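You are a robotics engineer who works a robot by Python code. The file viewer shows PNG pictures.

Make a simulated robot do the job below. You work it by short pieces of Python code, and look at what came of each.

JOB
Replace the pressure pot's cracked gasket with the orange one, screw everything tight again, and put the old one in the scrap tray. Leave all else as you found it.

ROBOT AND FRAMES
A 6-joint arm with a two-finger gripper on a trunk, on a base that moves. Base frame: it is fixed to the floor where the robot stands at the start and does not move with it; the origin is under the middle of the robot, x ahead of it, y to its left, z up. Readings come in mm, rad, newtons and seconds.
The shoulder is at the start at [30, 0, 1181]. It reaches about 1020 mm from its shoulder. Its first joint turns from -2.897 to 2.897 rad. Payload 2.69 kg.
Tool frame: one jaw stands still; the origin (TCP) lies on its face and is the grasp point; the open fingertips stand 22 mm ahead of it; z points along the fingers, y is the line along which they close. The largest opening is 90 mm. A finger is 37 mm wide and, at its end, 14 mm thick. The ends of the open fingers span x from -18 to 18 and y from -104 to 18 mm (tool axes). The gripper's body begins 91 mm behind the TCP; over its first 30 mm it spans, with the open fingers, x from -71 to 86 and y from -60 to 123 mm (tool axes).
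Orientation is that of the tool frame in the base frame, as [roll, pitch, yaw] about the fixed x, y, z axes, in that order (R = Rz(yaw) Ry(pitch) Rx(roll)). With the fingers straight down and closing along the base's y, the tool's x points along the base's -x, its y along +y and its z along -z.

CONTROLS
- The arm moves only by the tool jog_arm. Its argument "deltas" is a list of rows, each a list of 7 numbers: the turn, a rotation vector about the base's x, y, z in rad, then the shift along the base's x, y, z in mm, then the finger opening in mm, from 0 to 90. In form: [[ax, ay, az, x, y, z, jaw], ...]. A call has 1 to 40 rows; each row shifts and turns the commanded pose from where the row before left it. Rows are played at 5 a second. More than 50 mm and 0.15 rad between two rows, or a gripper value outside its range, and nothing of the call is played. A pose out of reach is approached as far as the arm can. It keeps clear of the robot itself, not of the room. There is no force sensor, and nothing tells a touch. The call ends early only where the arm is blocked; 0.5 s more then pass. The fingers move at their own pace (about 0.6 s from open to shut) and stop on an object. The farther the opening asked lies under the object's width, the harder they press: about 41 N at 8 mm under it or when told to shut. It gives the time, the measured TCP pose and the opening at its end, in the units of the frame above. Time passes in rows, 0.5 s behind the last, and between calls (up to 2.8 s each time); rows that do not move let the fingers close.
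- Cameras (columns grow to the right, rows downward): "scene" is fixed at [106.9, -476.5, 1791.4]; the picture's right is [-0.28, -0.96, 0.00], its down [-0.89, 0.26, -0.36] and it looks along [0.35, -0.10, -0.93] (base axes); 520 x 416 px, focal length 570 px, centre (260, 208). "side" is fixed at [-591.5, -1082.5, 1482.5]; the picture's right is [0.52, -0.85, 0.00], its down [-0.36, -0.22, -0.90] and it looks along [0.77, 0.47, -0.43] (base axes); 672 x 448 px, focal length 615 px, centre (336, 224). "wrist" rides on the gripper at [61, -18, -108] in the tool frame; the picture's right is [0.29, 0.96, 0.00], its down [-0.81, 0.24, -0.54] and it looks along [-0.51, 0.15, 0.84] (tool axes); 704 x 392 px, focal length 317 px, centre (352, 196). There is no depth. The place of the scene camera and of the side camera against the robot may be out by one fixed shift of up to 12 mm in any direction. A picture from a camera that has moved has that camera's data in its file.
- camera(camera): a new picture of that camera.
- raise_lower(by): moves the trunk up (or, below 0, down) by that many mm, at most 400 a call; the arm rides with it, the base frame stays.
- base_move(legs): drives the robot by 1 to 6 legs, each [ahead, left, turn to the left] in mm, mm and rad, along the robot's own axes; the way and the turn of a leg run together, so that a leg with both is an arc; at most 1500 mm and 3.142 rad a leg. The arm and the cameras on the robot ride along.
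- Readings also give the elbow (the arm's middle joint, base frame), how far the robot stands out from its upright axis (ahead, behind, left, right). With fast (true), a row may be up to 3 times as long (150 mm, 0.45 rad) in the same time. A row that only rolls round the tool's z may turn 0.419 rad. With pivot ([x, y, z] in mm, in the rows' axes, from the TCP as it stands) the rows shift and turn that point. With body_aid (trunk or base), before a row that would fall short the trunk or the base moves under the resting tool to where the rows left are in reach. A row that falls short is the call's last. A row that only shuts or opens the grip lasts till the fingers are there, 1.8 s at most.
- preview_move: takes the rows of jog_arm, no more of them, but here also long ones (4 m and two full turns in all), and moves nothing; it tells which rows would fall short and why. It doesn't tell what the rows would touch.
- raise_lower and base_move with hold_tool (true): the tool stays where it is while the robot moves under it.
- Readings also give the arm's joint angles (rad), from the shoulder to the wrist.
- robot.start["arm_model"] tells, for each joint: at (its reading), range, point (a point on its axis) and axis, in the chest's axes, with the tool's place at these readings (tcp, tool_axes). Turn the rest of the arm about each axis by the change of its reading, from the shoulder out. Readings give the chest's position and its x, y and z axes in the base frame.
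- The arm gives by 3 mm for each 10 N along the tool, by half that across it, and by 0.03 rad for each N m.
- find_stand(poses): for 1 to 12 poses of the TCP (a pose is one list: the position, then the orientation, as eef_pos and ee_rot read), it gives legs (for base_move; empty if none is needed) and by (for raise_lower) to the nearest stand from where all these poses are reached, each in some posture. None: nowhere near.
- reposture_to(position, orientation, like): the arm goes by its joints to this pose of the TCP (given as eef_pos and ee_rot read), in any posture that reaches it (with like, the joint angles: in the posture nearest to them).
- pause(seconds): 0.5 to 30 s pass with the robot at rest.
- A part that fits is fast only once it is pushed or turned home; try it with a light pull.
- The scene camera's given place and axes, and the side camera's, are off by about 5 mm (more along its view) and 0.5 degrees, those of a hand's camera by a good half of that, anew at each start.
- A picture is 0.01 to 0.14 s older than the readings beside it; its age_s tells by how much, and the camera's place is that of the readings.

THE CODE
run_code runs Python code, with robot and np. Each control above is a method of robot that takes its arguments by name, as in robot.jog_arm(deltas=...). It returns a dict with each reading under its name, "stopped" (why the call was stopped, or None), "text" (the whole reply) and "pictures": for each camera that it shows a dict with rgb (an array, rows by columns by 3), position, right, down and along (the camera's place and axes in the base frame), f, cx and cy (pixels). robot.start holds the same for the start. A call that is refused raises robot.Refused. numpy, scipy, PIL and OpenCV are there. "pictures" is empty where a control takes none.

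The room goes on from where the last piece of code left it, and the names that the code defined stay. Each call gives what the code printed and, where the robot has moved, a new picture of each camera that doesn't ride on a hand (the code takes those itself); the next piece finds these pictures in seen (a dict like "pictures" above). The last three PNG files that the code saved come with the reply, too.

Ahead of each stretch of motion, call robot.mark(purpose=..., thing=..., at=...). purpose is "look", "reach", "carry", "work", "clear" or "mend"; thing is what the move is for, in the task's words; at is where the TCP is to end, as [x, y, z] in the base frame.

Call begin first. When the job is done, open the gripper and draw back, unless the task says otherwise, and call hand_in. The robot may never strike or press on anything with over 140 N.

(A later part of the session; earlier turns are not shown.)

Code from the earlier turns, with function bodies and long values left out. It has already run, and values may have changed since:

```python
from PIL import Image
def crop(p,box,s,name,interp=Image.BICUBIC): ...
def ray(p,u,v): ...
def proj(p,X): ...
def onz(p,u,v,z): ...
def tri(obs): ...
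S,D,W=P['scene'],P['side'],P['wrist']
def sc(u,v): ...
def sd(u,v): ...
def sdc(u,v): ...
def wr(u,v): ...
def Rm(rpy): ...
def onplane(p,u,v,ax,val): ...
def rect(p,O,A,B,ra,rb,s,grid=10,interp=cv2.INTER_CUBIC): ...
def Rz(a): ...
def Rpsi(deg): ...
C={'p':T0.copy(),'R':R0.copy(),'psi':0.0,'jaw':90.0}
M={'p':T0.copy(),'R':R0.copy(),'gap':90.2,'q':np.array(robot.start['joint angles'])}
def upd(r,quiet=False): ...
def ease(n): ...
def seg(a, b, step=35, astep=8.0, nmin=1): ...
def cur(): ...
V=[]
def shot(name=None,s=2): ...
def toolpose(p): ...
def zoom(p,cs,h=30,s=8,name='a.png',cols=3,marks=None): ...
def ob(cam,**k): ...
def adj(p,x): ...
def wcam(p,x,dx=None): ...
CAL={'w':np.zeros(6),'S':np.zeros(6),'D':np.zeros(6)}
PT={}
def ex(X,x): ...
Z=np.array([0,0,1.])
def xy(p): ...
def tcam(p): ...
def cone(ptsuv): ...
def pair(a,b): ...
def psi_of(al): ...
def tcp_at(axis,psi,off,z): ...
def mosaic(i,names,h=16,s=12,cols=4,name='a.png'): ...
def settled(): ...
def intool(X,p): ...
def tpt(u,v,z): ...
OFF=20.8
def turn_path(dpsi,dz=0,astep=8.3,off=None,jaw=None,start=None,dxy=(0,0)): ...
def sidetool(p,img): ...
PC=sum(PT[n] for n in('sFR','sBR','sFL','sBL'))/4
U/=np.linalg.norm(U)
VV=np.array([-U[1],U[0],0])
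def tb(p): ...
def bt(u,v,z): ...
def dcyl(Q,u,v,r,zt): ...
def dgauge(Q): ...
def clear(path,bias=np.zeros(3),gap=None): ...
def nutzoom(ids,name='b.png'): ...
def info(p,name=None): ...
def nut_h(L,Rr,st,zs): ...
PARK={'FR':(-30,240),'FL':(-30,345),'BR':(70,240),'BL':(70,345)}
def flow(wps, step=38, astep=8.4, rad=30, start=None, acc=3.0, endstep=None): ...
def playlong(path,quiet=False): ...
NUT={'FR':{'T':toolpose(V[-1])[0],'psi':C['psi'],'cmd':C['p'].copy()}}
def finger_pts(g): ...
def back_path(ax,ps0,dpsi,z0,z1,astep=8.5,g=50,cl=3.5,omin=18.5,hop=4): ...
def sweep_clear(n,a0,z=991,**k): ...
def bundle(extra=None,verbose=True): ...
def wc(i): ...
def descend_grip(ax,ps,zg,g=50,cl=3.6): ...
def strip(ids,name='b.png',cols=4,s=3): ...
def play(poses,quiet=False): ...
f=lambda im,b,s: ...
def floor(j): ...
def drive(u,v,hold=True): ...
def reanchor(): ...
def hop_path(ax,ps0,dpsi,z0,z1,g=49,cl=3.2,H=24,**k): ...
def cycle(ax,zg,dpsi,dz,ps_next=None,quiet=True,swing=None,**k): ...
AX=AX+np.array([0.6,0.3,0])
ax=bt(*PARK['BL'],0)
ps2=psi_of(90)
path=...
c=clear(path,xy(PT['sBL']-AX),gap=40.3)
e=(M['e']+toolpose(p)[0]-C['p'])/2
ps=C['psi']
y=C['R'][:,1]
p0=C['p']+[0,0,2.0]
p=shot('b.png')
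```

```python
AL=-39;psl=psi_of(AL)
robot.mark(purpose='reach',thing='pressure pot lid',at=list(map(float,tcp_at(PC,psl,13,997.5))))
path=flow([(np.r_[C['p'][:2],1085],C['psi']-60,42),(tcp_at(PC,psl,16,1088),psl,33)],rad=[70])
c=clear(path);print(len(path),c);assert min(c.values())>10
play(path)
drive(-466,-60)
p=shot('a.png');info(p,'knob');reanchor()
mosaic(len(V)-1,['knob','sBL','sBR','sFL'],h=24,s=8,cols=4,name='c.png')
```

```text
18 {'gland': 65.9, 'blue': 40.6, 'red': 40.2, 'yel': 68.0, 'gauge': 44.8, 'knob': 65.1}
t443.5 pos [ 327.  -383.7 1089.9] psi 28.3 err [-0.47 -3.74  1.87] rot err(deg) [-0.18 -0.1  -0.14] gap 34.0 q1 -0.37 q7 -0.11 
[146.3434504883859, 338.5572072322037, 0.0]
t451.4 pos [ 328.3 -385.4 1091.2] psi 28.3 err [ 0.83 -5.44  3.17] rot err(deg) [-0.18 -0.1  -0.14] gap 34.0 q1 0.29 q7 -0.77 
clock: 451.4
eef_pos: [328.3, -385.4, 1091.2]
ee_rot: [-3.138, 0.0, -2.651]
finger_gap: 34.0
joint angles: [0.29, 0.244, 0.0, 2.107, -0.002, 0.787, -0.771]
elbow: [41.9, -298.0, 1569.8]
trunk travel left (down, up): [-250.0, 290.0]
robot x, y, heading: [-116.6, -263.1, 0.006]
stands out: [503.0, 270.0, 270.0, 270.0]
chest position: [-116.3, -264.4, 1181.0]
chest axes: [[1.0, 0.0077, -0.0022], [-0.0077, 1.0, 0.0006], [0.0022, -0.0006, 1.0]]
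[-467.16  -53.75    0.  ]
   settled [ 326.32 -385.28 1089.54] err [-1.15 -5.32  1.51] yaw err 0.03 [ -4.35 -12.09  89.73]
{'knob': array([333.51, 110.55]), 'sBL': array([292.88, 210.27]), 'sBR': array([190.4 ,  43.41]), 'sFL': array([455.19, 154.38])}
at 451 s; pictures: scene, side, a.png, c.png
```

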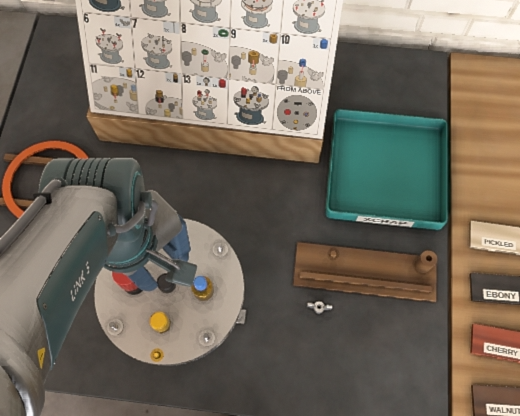

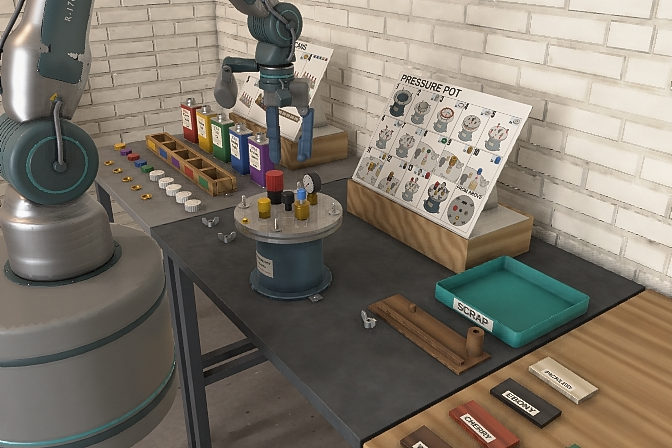

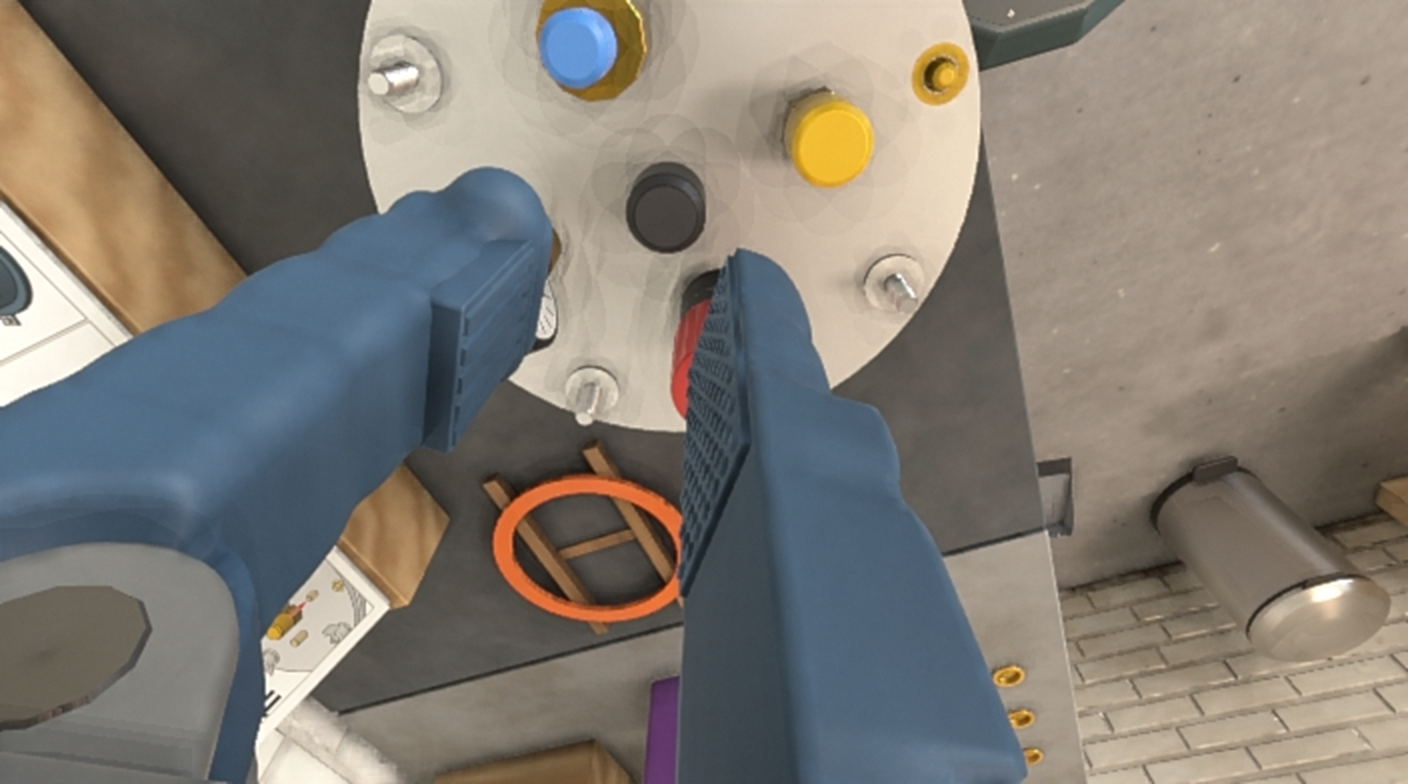

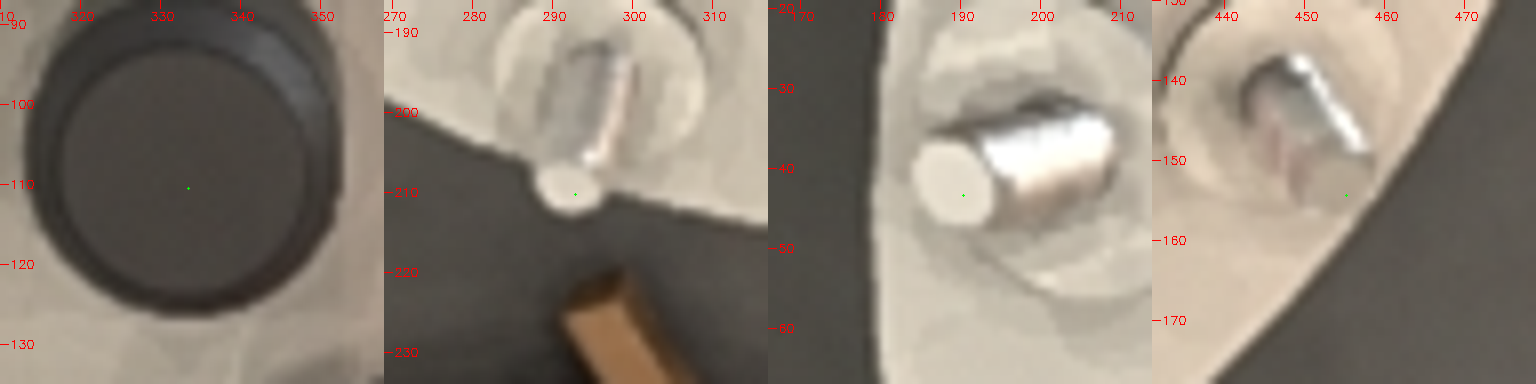

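```python
i=len(V)-1
ob(i,knob=(333,108.3),sBL=(292.2,209.4),sBR=(189.3,41.8),sFL=(453.6,152.8),blue=(287.3,23.7,0.7),yel=(415.7,73.7,0.7),pin=(473,37.5,0.7))
t=tpt(333,108.3,intool(PT['knob'],V[i])[2]);print(t)
AXL=C['p']+C['R']@np.array([t[0],t[1],0]);print(AXL,PT['knob']-AXL)
path=flow([(tcp_at(AXL,psl,16,1060),psl,33),(tcp_at(AXL,psl,16,1030),psl,33)],step=12,rad=10)
play(path);p=shot('a.png');info(p,'knob')
mosaic(len(V)-1,['knob','sBL','sBR','sFL'],h=32,s=6,cols=4,name='c.png')
```

```text
[ -3.07 -12.78  89.73]
[ 336.07 -395.15 1090.37] [ -0.03   1.28 -90.54]
t454.0 pos [ 329.8 -378.1 1030.8] psi 28.3 err [1.29 2.94 0.83] rot err(deg) [-0.18 -0.1  -0.16] gap 34.0 q1 0.27 q7 -0.75 
   settled [ 328.31 -378.4  1029.68] err [-0.2   2.64 -0.29] yaw err -0.02 [  0.52 -17.27  29.86]
{'knob': array([318.53, 136.82]), 'sBL': array([271.41, 255.58]), 'sBR': array([118.86,  45.21]), 'sFL': array([479.84, 189.44])}
at 454 s; pictures: scene, side, a.png, c.png
```

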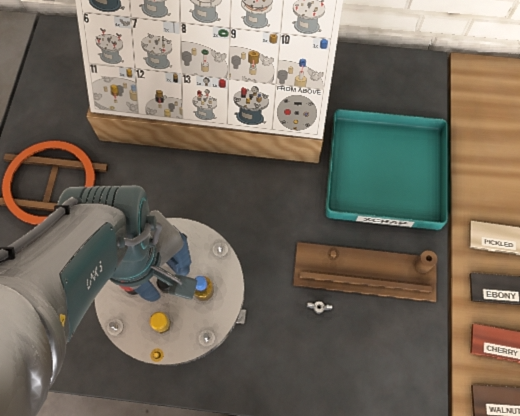

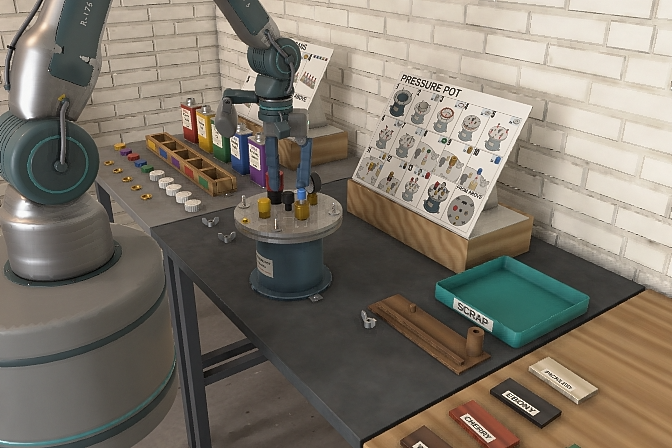

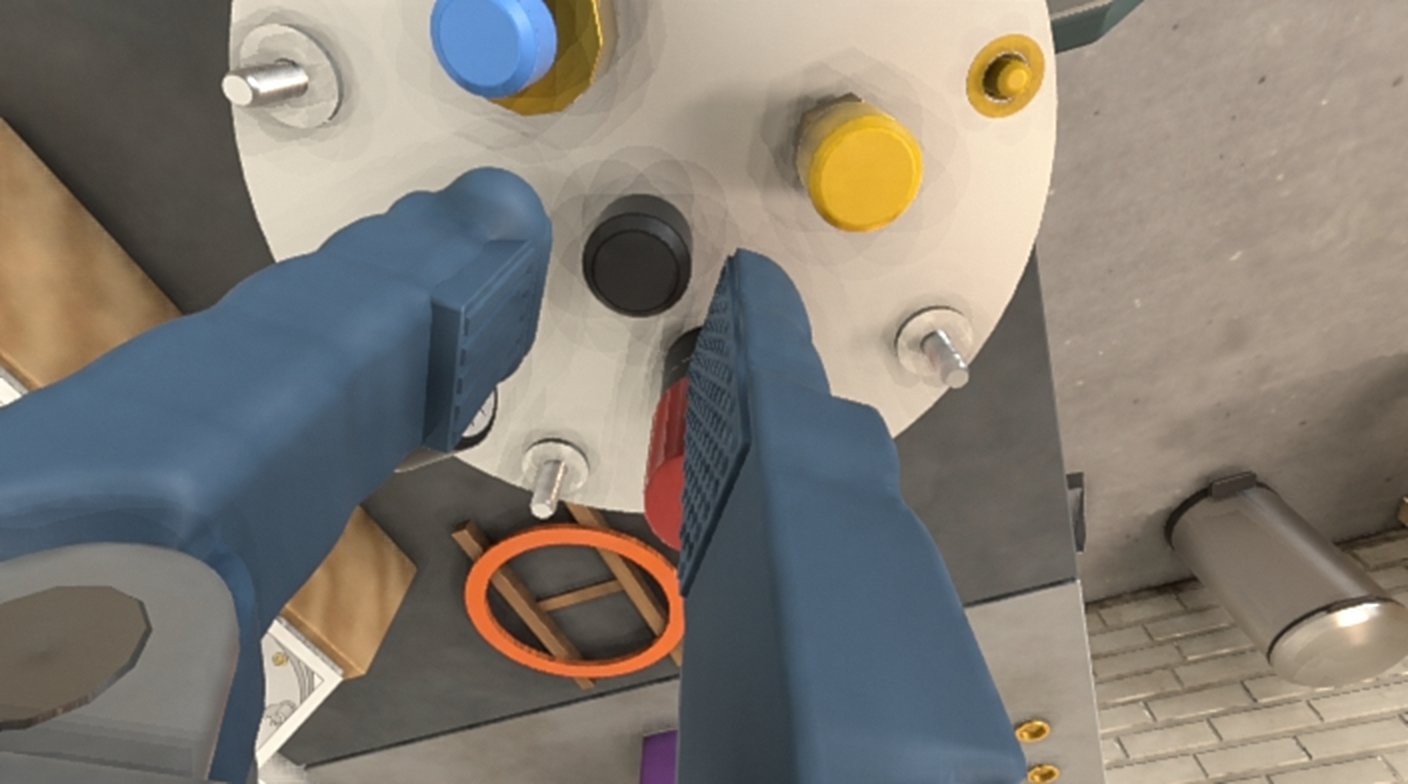

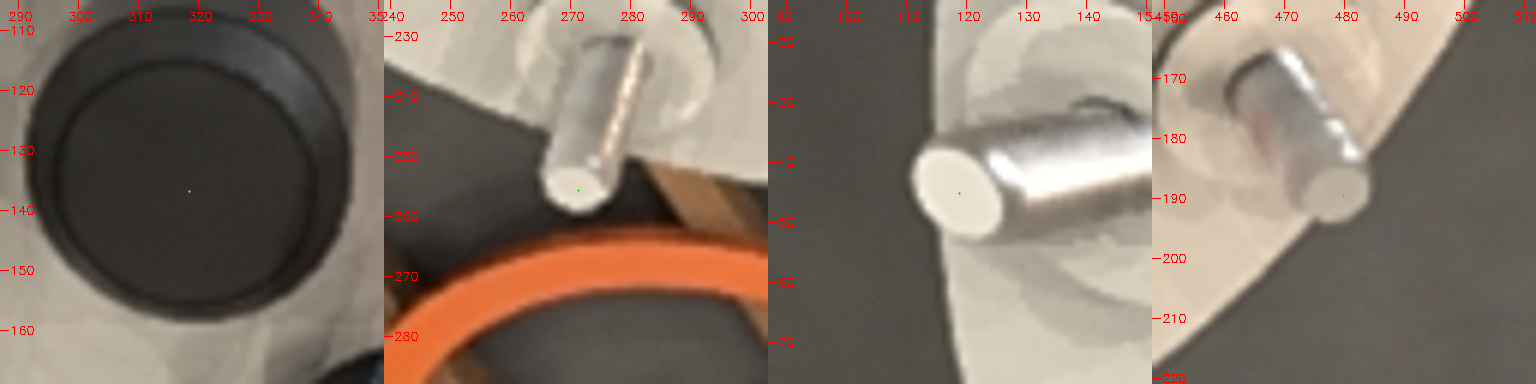

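```python
i=len(V)-1
ob(i,knob=(317.7,135.9),sBL=(270.8,255.6),sBR=(118.4,44.9),sFL=(478.7,189.5),yel=(432,89,0.7),pin=(509.3,39.7,0.7))
s=bundle(ex)
PC=sum(PT[n] for n in('sFR','sBR','sFL','sBL'))/4
t=tpt(317.7,135.9,30);print(t)
AXL=C['p']+C['R']@np.array([t[0],t[1],0]);print(AXL,PT['knob']-AXL)
a=(tcp_at(AXL,psl,15.6,1025),psl,33)
play([a]+seg(a,(tcp_at(AXL,psl,15.6,997.3),psl,33),step=7));p=shot('a.png');info(p,'knob')
mosaic(len(V)-1,['knob','sBL','sBR','sFL'],h=40,s=5,cols=4,name='c.png')
```

```text
w [-2.18  0.67 -0.23] [ 0.1  0.1 -0.2] sd [0.35 0.33 1.92] [0.07 0.08 0.13]
S [ 0.63  2.14 -0.17] [ 0.45 -0.16 -0.09] sd [3.61 3.85 3.51] [0.24 0.24 0.18]
D [-0.49  2.28 -3.35] [-0.12  0.18 -0.02] sd [4.63 5.13 5.38] [0.19 0.24 0.21]
{'knob': array([ 335.93, -394.1 ,  999.78]), 'pin': array([ 245.39, -356.44,  969.55]), 'sBL': array([ 422.9 , -358.64,  986.26]), 'sBR': array([ 371.29, -481.24,  986.28]), 'sFL': array([ 300.29, -307.08,  986.31]), 'sFR': array([ 248.68, -429.66,  986.25])}
{0: array([-0.28,  0.11, -0.15]), 1: array([-0.13, -0.05, -0.12]), 2: array([ 0.45,  0.29, -0.34]), 3: array([-0.2 , -0.11,  0.32]), 6: array([ 0.4 , -0.29, -0.14]), 8: array([0.11, 0.03, 0.44]), 10: array([-0.26, -0.05,  0.39]), 29: array([ 0.03, -0.21, -1.1 ]), 43: array([-0.16, -0.46, -0.04]), 84: array([0.33, 0.59, 0.44]), 85: array([-0.25,  0.15,  0.12])}
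rms 0.6049247824321968
out 1 pin [0.11 1.28]
out 1 knob [-1.22  0.07]
out 29 knob [-1.14  2.61]
[  0.7  -17.69  30.  ]
[ 336.28 -396.95 1029.97] [ -0.35   2.85 -30.19]
t455.8 pos [ 330.4 -382.   997.9] psi 28.3 err [1.49 1.24 0.63] rot err(deg) [-0.18 -0.1  -0.16] gap 34.0 q1 0.28 q7 -0.76 
   settled [ 327.2  -381.86  996.16] err [-1.71  1.38 -1.11] yaw err -0.03 [ -1.91 -14.91  -3.61]
{'knob': array([314.74, 177.27]), 'sBL': array([261.82, 300.65]), 'sBR': array([67.13, 67.  ]), 'sFL': array([505.23, 231.25])}
at 456 s; pictures: scene, side, a.png, c.png
```

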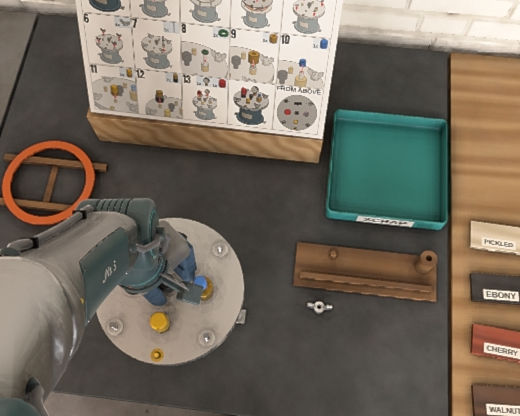

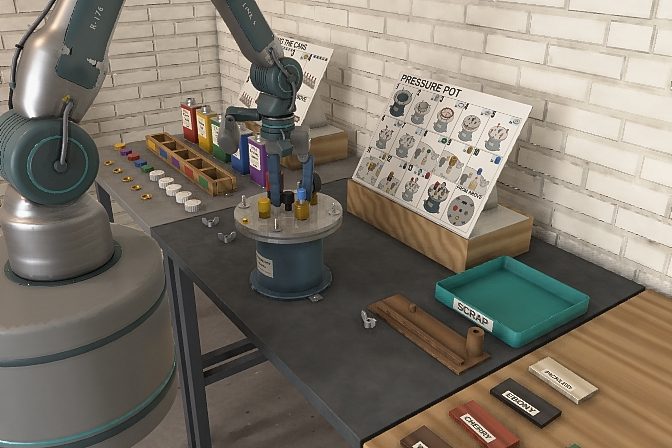

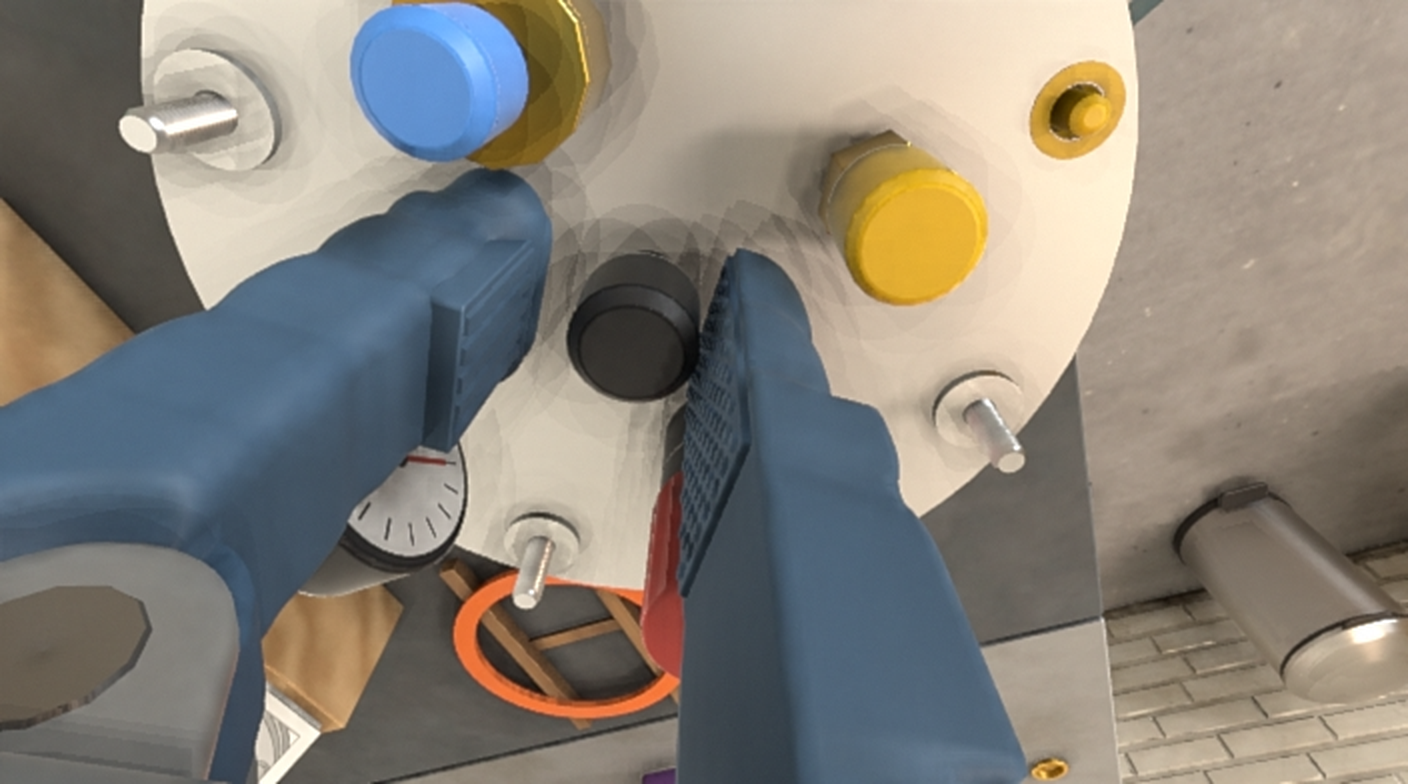

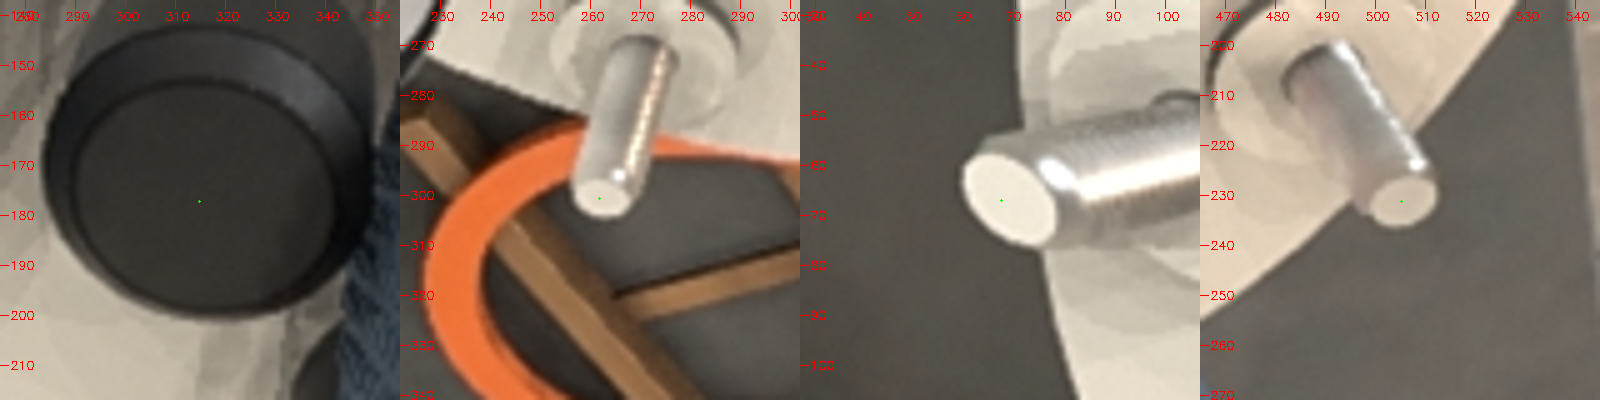

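```python
i=len(V)-1
ob(i,knob=(315.5,177),sBL=(262.4,300.4),sBR=(69,66.8),sFL=(505.8,231),yel=(459,123,0.7))
t=tpt(315.5,177,-3.2);print(t)
p1=C['p']+C['R']@np.array([t[0]*0.6,t[1]+13.0,0])
play([(p1,psl,29),(p1,psl,12)]);p=shot();info(p,'knob');LID0=len(V)-1;LIDC=C['p'].copy()
side0=robot.camera(camera='side')['pictures']['side']['rgb']
robot.mark(purpose='carry',thing='pressure pot lid',at=list(map(float,tcp_at(bt(-118,-320,0),psl-90,13,841))))
play(seg(cur(),(C['p']+[0,0,12],psl,12),step=2.5));p=shot('a.png');info(p,'knob')
side1=robot.camera(camera='side')['pictures']['side']['rgb']
Image.fromarray(np.vstack([f(side0,(225,180,355,255),10),f(side1,(225,180,355,255),10)])).save('b.png')
```

```text
[ -1.95 -14.66  -3.2 ]
t456.5 pos [ 331.  -383.6  995.9] psi 28.3 err [ 0.29  0.54 -1.37] rot err(deg) [ 0.02 -0.12 -0.22] gap 25.4 q1 0.28 q7 -0.76 
   settled [ 328.69 -381.47  995.83] err [-2.02  2.68 -1.44] yaw err -0.08 [ -0.42 -14.54  -4.01]
t458.3 pos [ 332.  -382.  1003.7] psi 28.3 err [ 1.29  2.14 -5.57] rot err(deg) [ 0.28  0.15 -0.22] gap 25.4 q1 0.28 q7 -0.77 
   settled [ 330.54 -382.28 1003.43] err [-0.17  1.87 -5.83] yaw err -0.03 [  0.85 -12.99   3.56]
at 458 s; pictures: scene, side, a.png, b.png
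```

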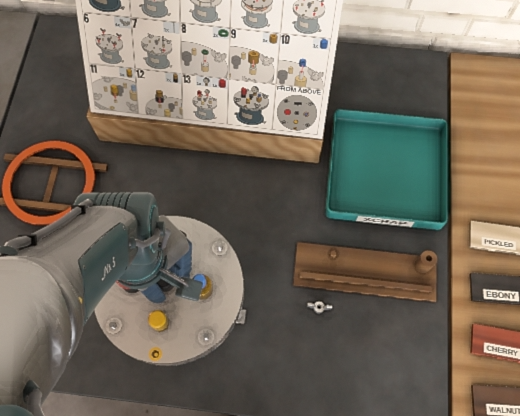

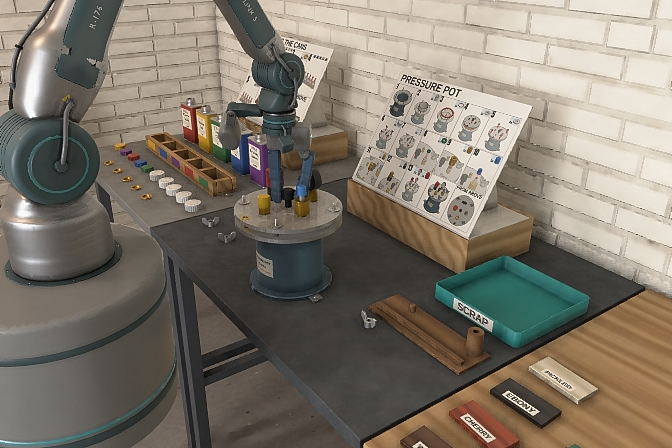

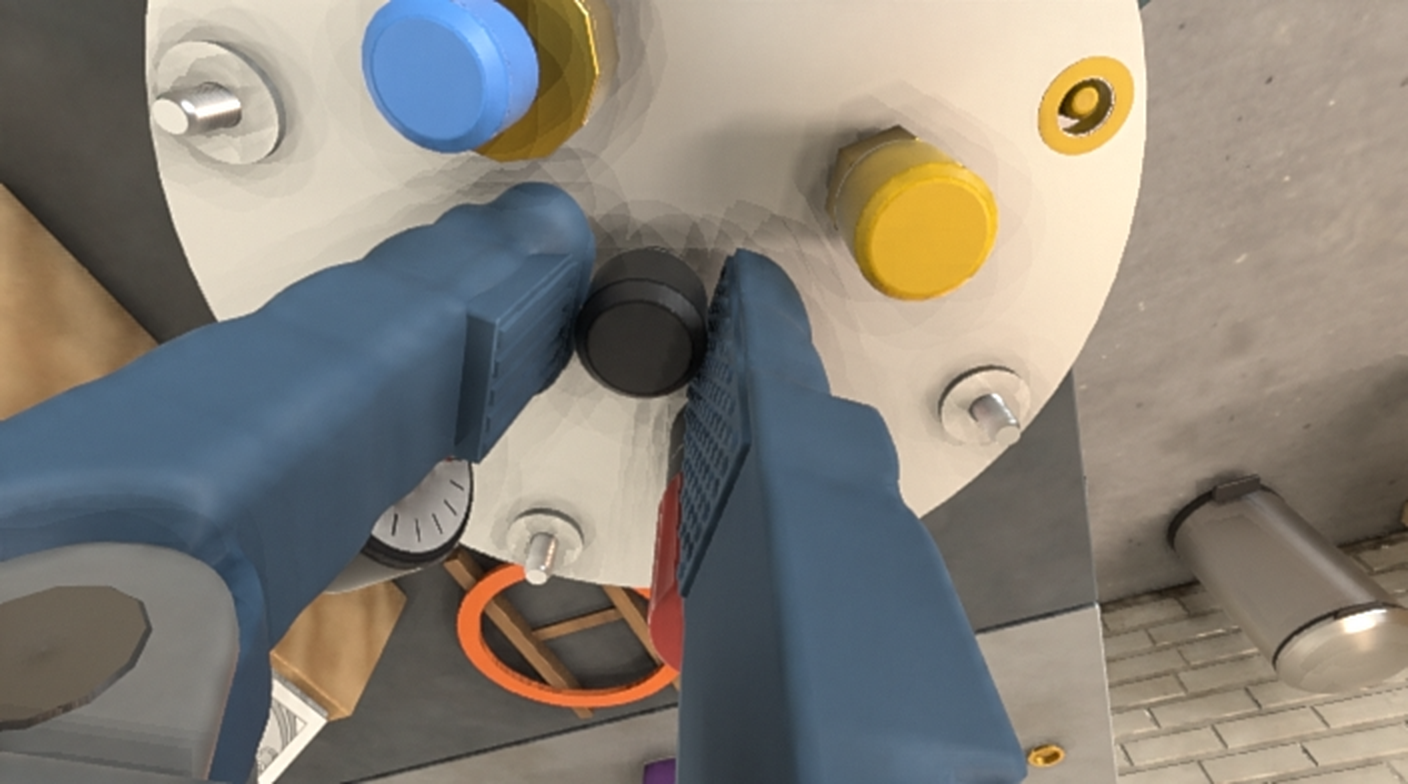

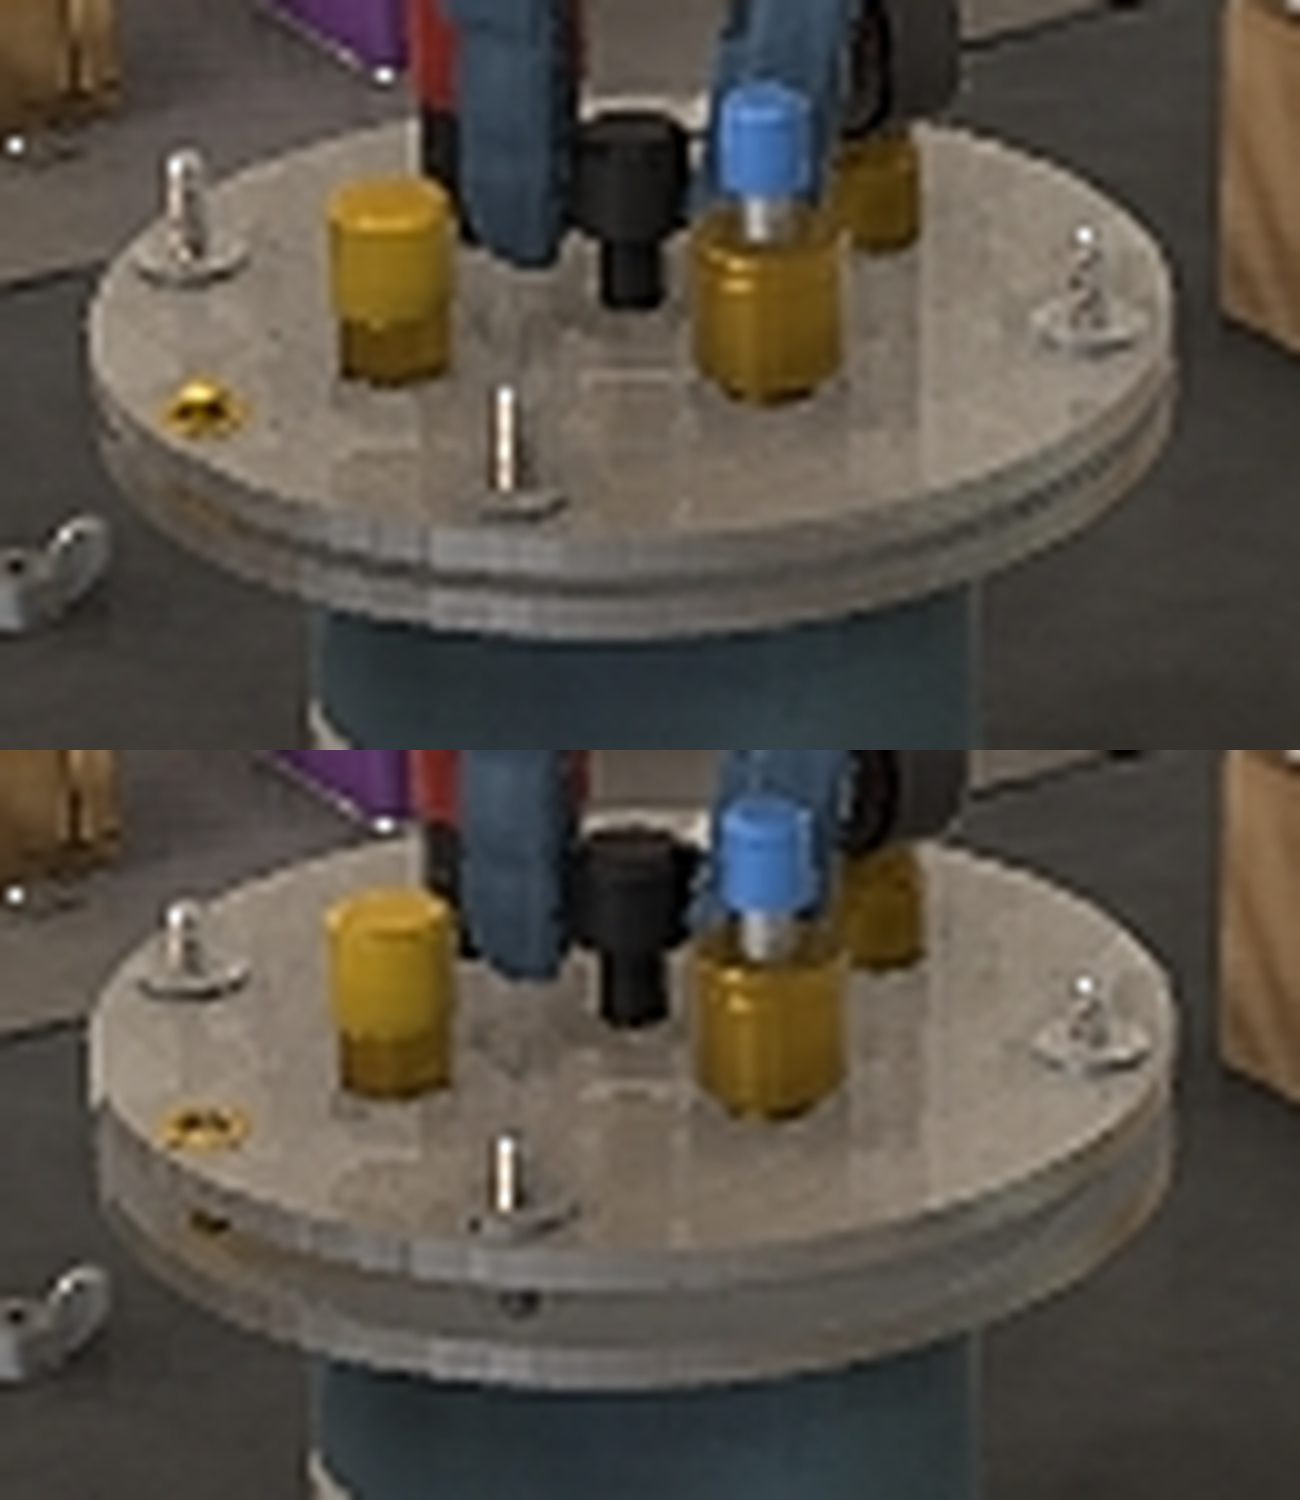

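```python
play(seg(cur(),(C['p']+[0,0,17],psl,12),step=3.5));p=shot('a.png');info(p,'knob');LID1=len(V)-1
play(seg(cur(),(C['p']+[0,0,25],psl,12),step=4));p=shot('c.png');info(p,'knob');LID2=len(V)-1
side1=robot.camera(camera='side')['pictures']['side']['rgb']
Image.fromarray(f(side1,(225,160,355,255),10)).save('b.png')
```

```text
t460.1 pos [ 331.1 -382.  1025.3] psi 28.3 err [ 0.39  2.14 -0.97] rot err(deg) [ 0.05 -0.17 -0.11] gap 25.4 q1 0.28 q7 -0.77 
   settled [ 328.68 -381.34 1024.12] err [-2.04  2.81 -2.15] yaw err -0.04 [ -0.3  -14.72  24.31]
t462.1 pos [ 331.6 -382.2 1050.4] psi 28.3 err [ 0.89  1.94 -0.87] rot err(deg) [-0.   -0.07 -0.11] gap 25.4 q1 0.28 q7 -0.76 
   settled [ 331.12 -381.61 1049.51] err [ 0.41  2.54 -1.76] yaw err -0.01 [  1.78 -13.37  49.7 ]
at 462 s; pictures: scene, side, a.png, c.png, b.png
```

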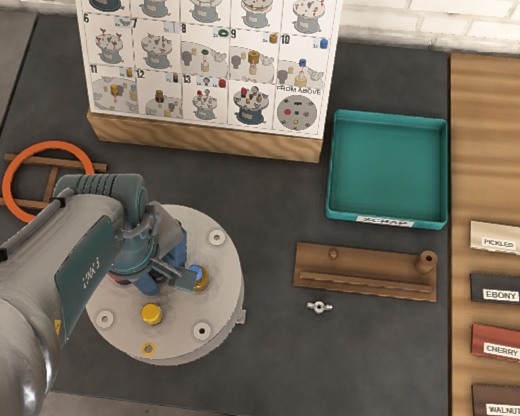

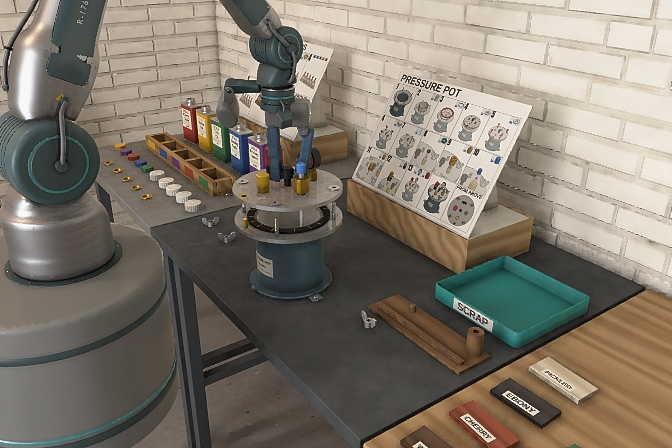

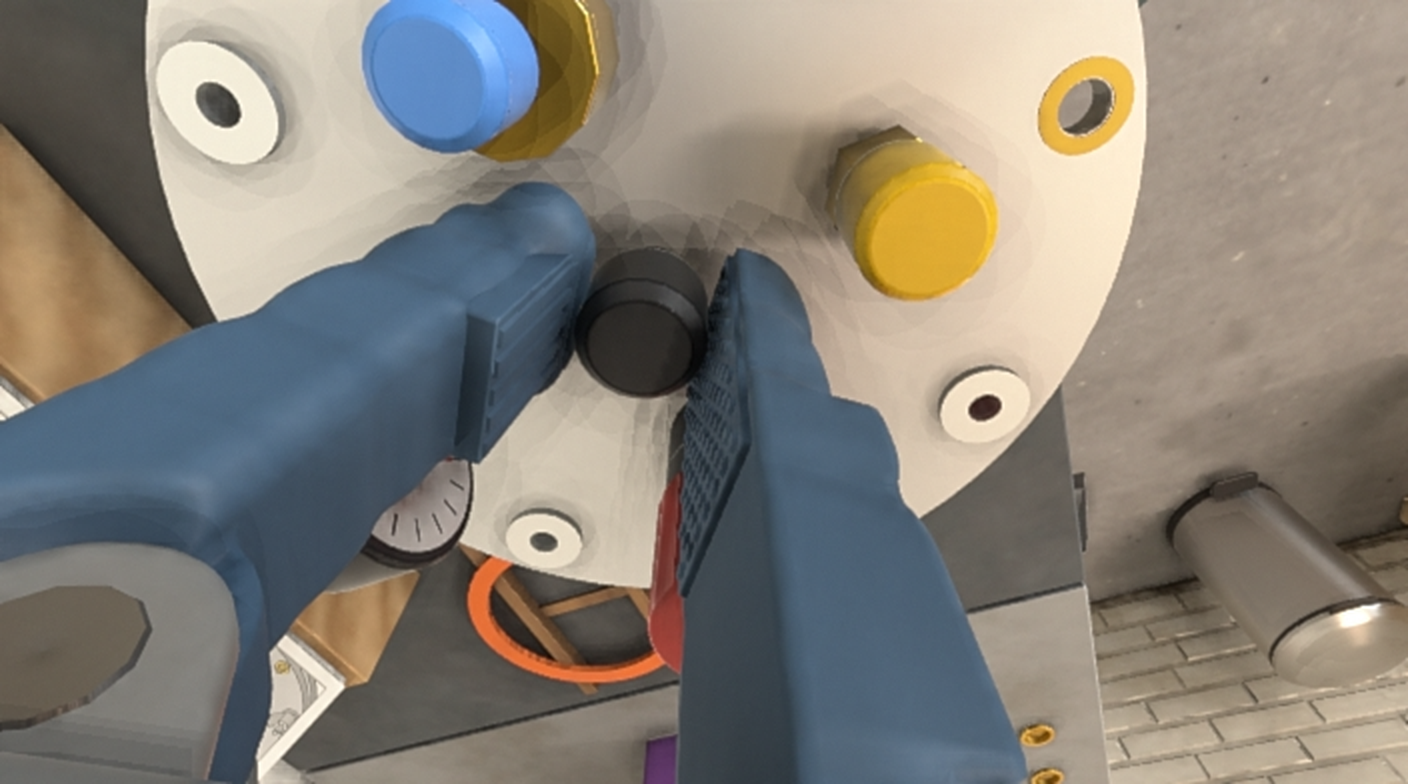

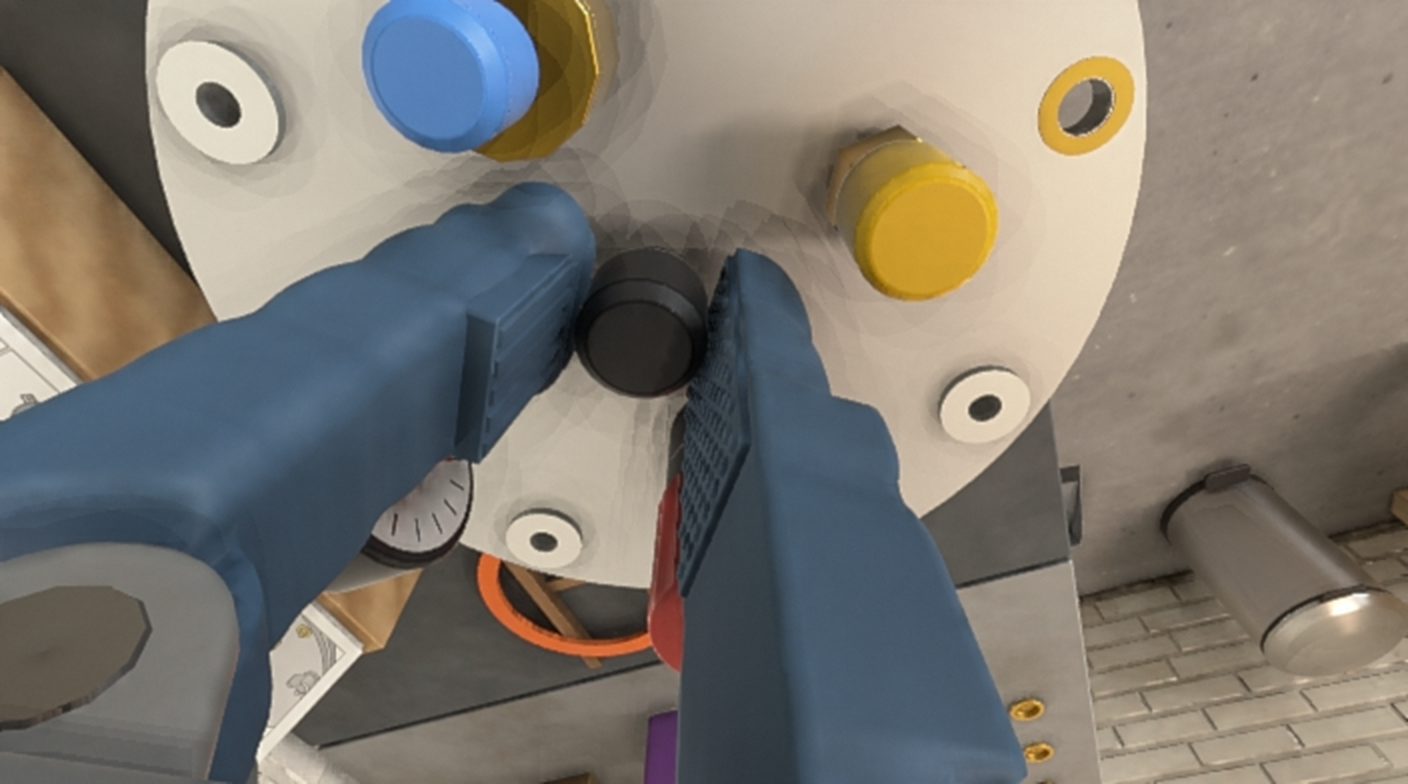

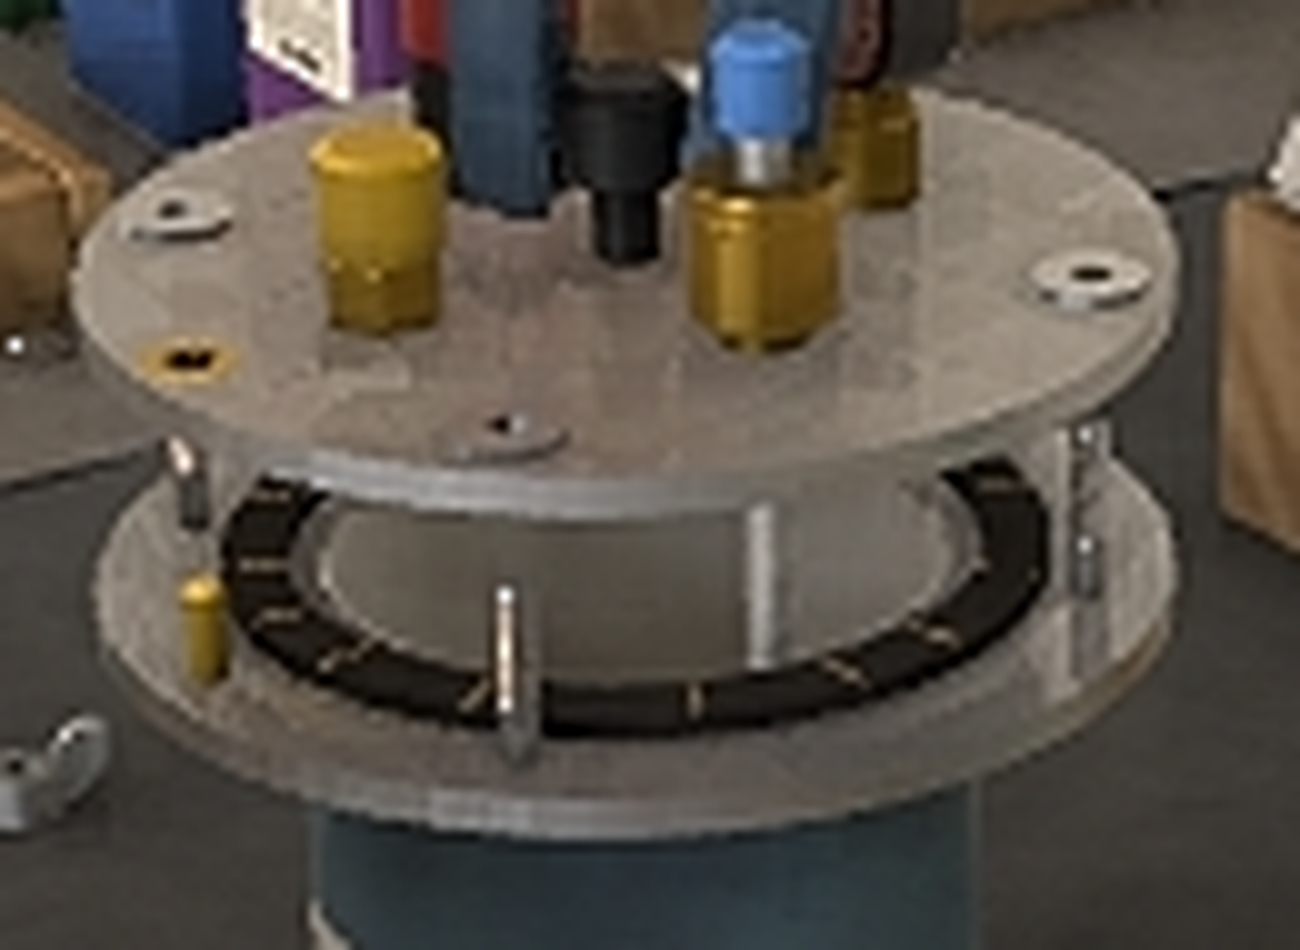

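```python
side2=side1.copy();LIDC2=C['p'].copy()
play(seg(cur(),(C['p']+[0,0,125],psl,12),step=14));p=shot('a.png');info(p,'knob')
sd_=robot.camera(camera='side')['pictures']['side']['rgb']
Image.fromarray(f(sd_,(215,90,365,255),7)).save('b.png')
Dc=adj(D,CAL['D'])
Image.fromarray(rect(dict(Dc,rgb=sd_),bt(0,-52,0),Dc['right'],-Z,(-150,100),(-1200,-930),4,grid=20)).save('c.png')
```

```text
t464.7 pos [ 331.4 -381.3 1176.1] psi 28.3 err [ 0.69  2.84 -0.17] rot err(deg) [ 0.11 -0.01 -0.11] gap 25.4 q1 0.28 q7 -0.76 
   settled [ 331.62 -381.55 1174.29] err [ 0.91  2.6  -1.98] yaw err -0.07 [  2.49 -13.26 174.5 ]
at 465 s; pictures: scene, side, a.png, b.png, c.png
```

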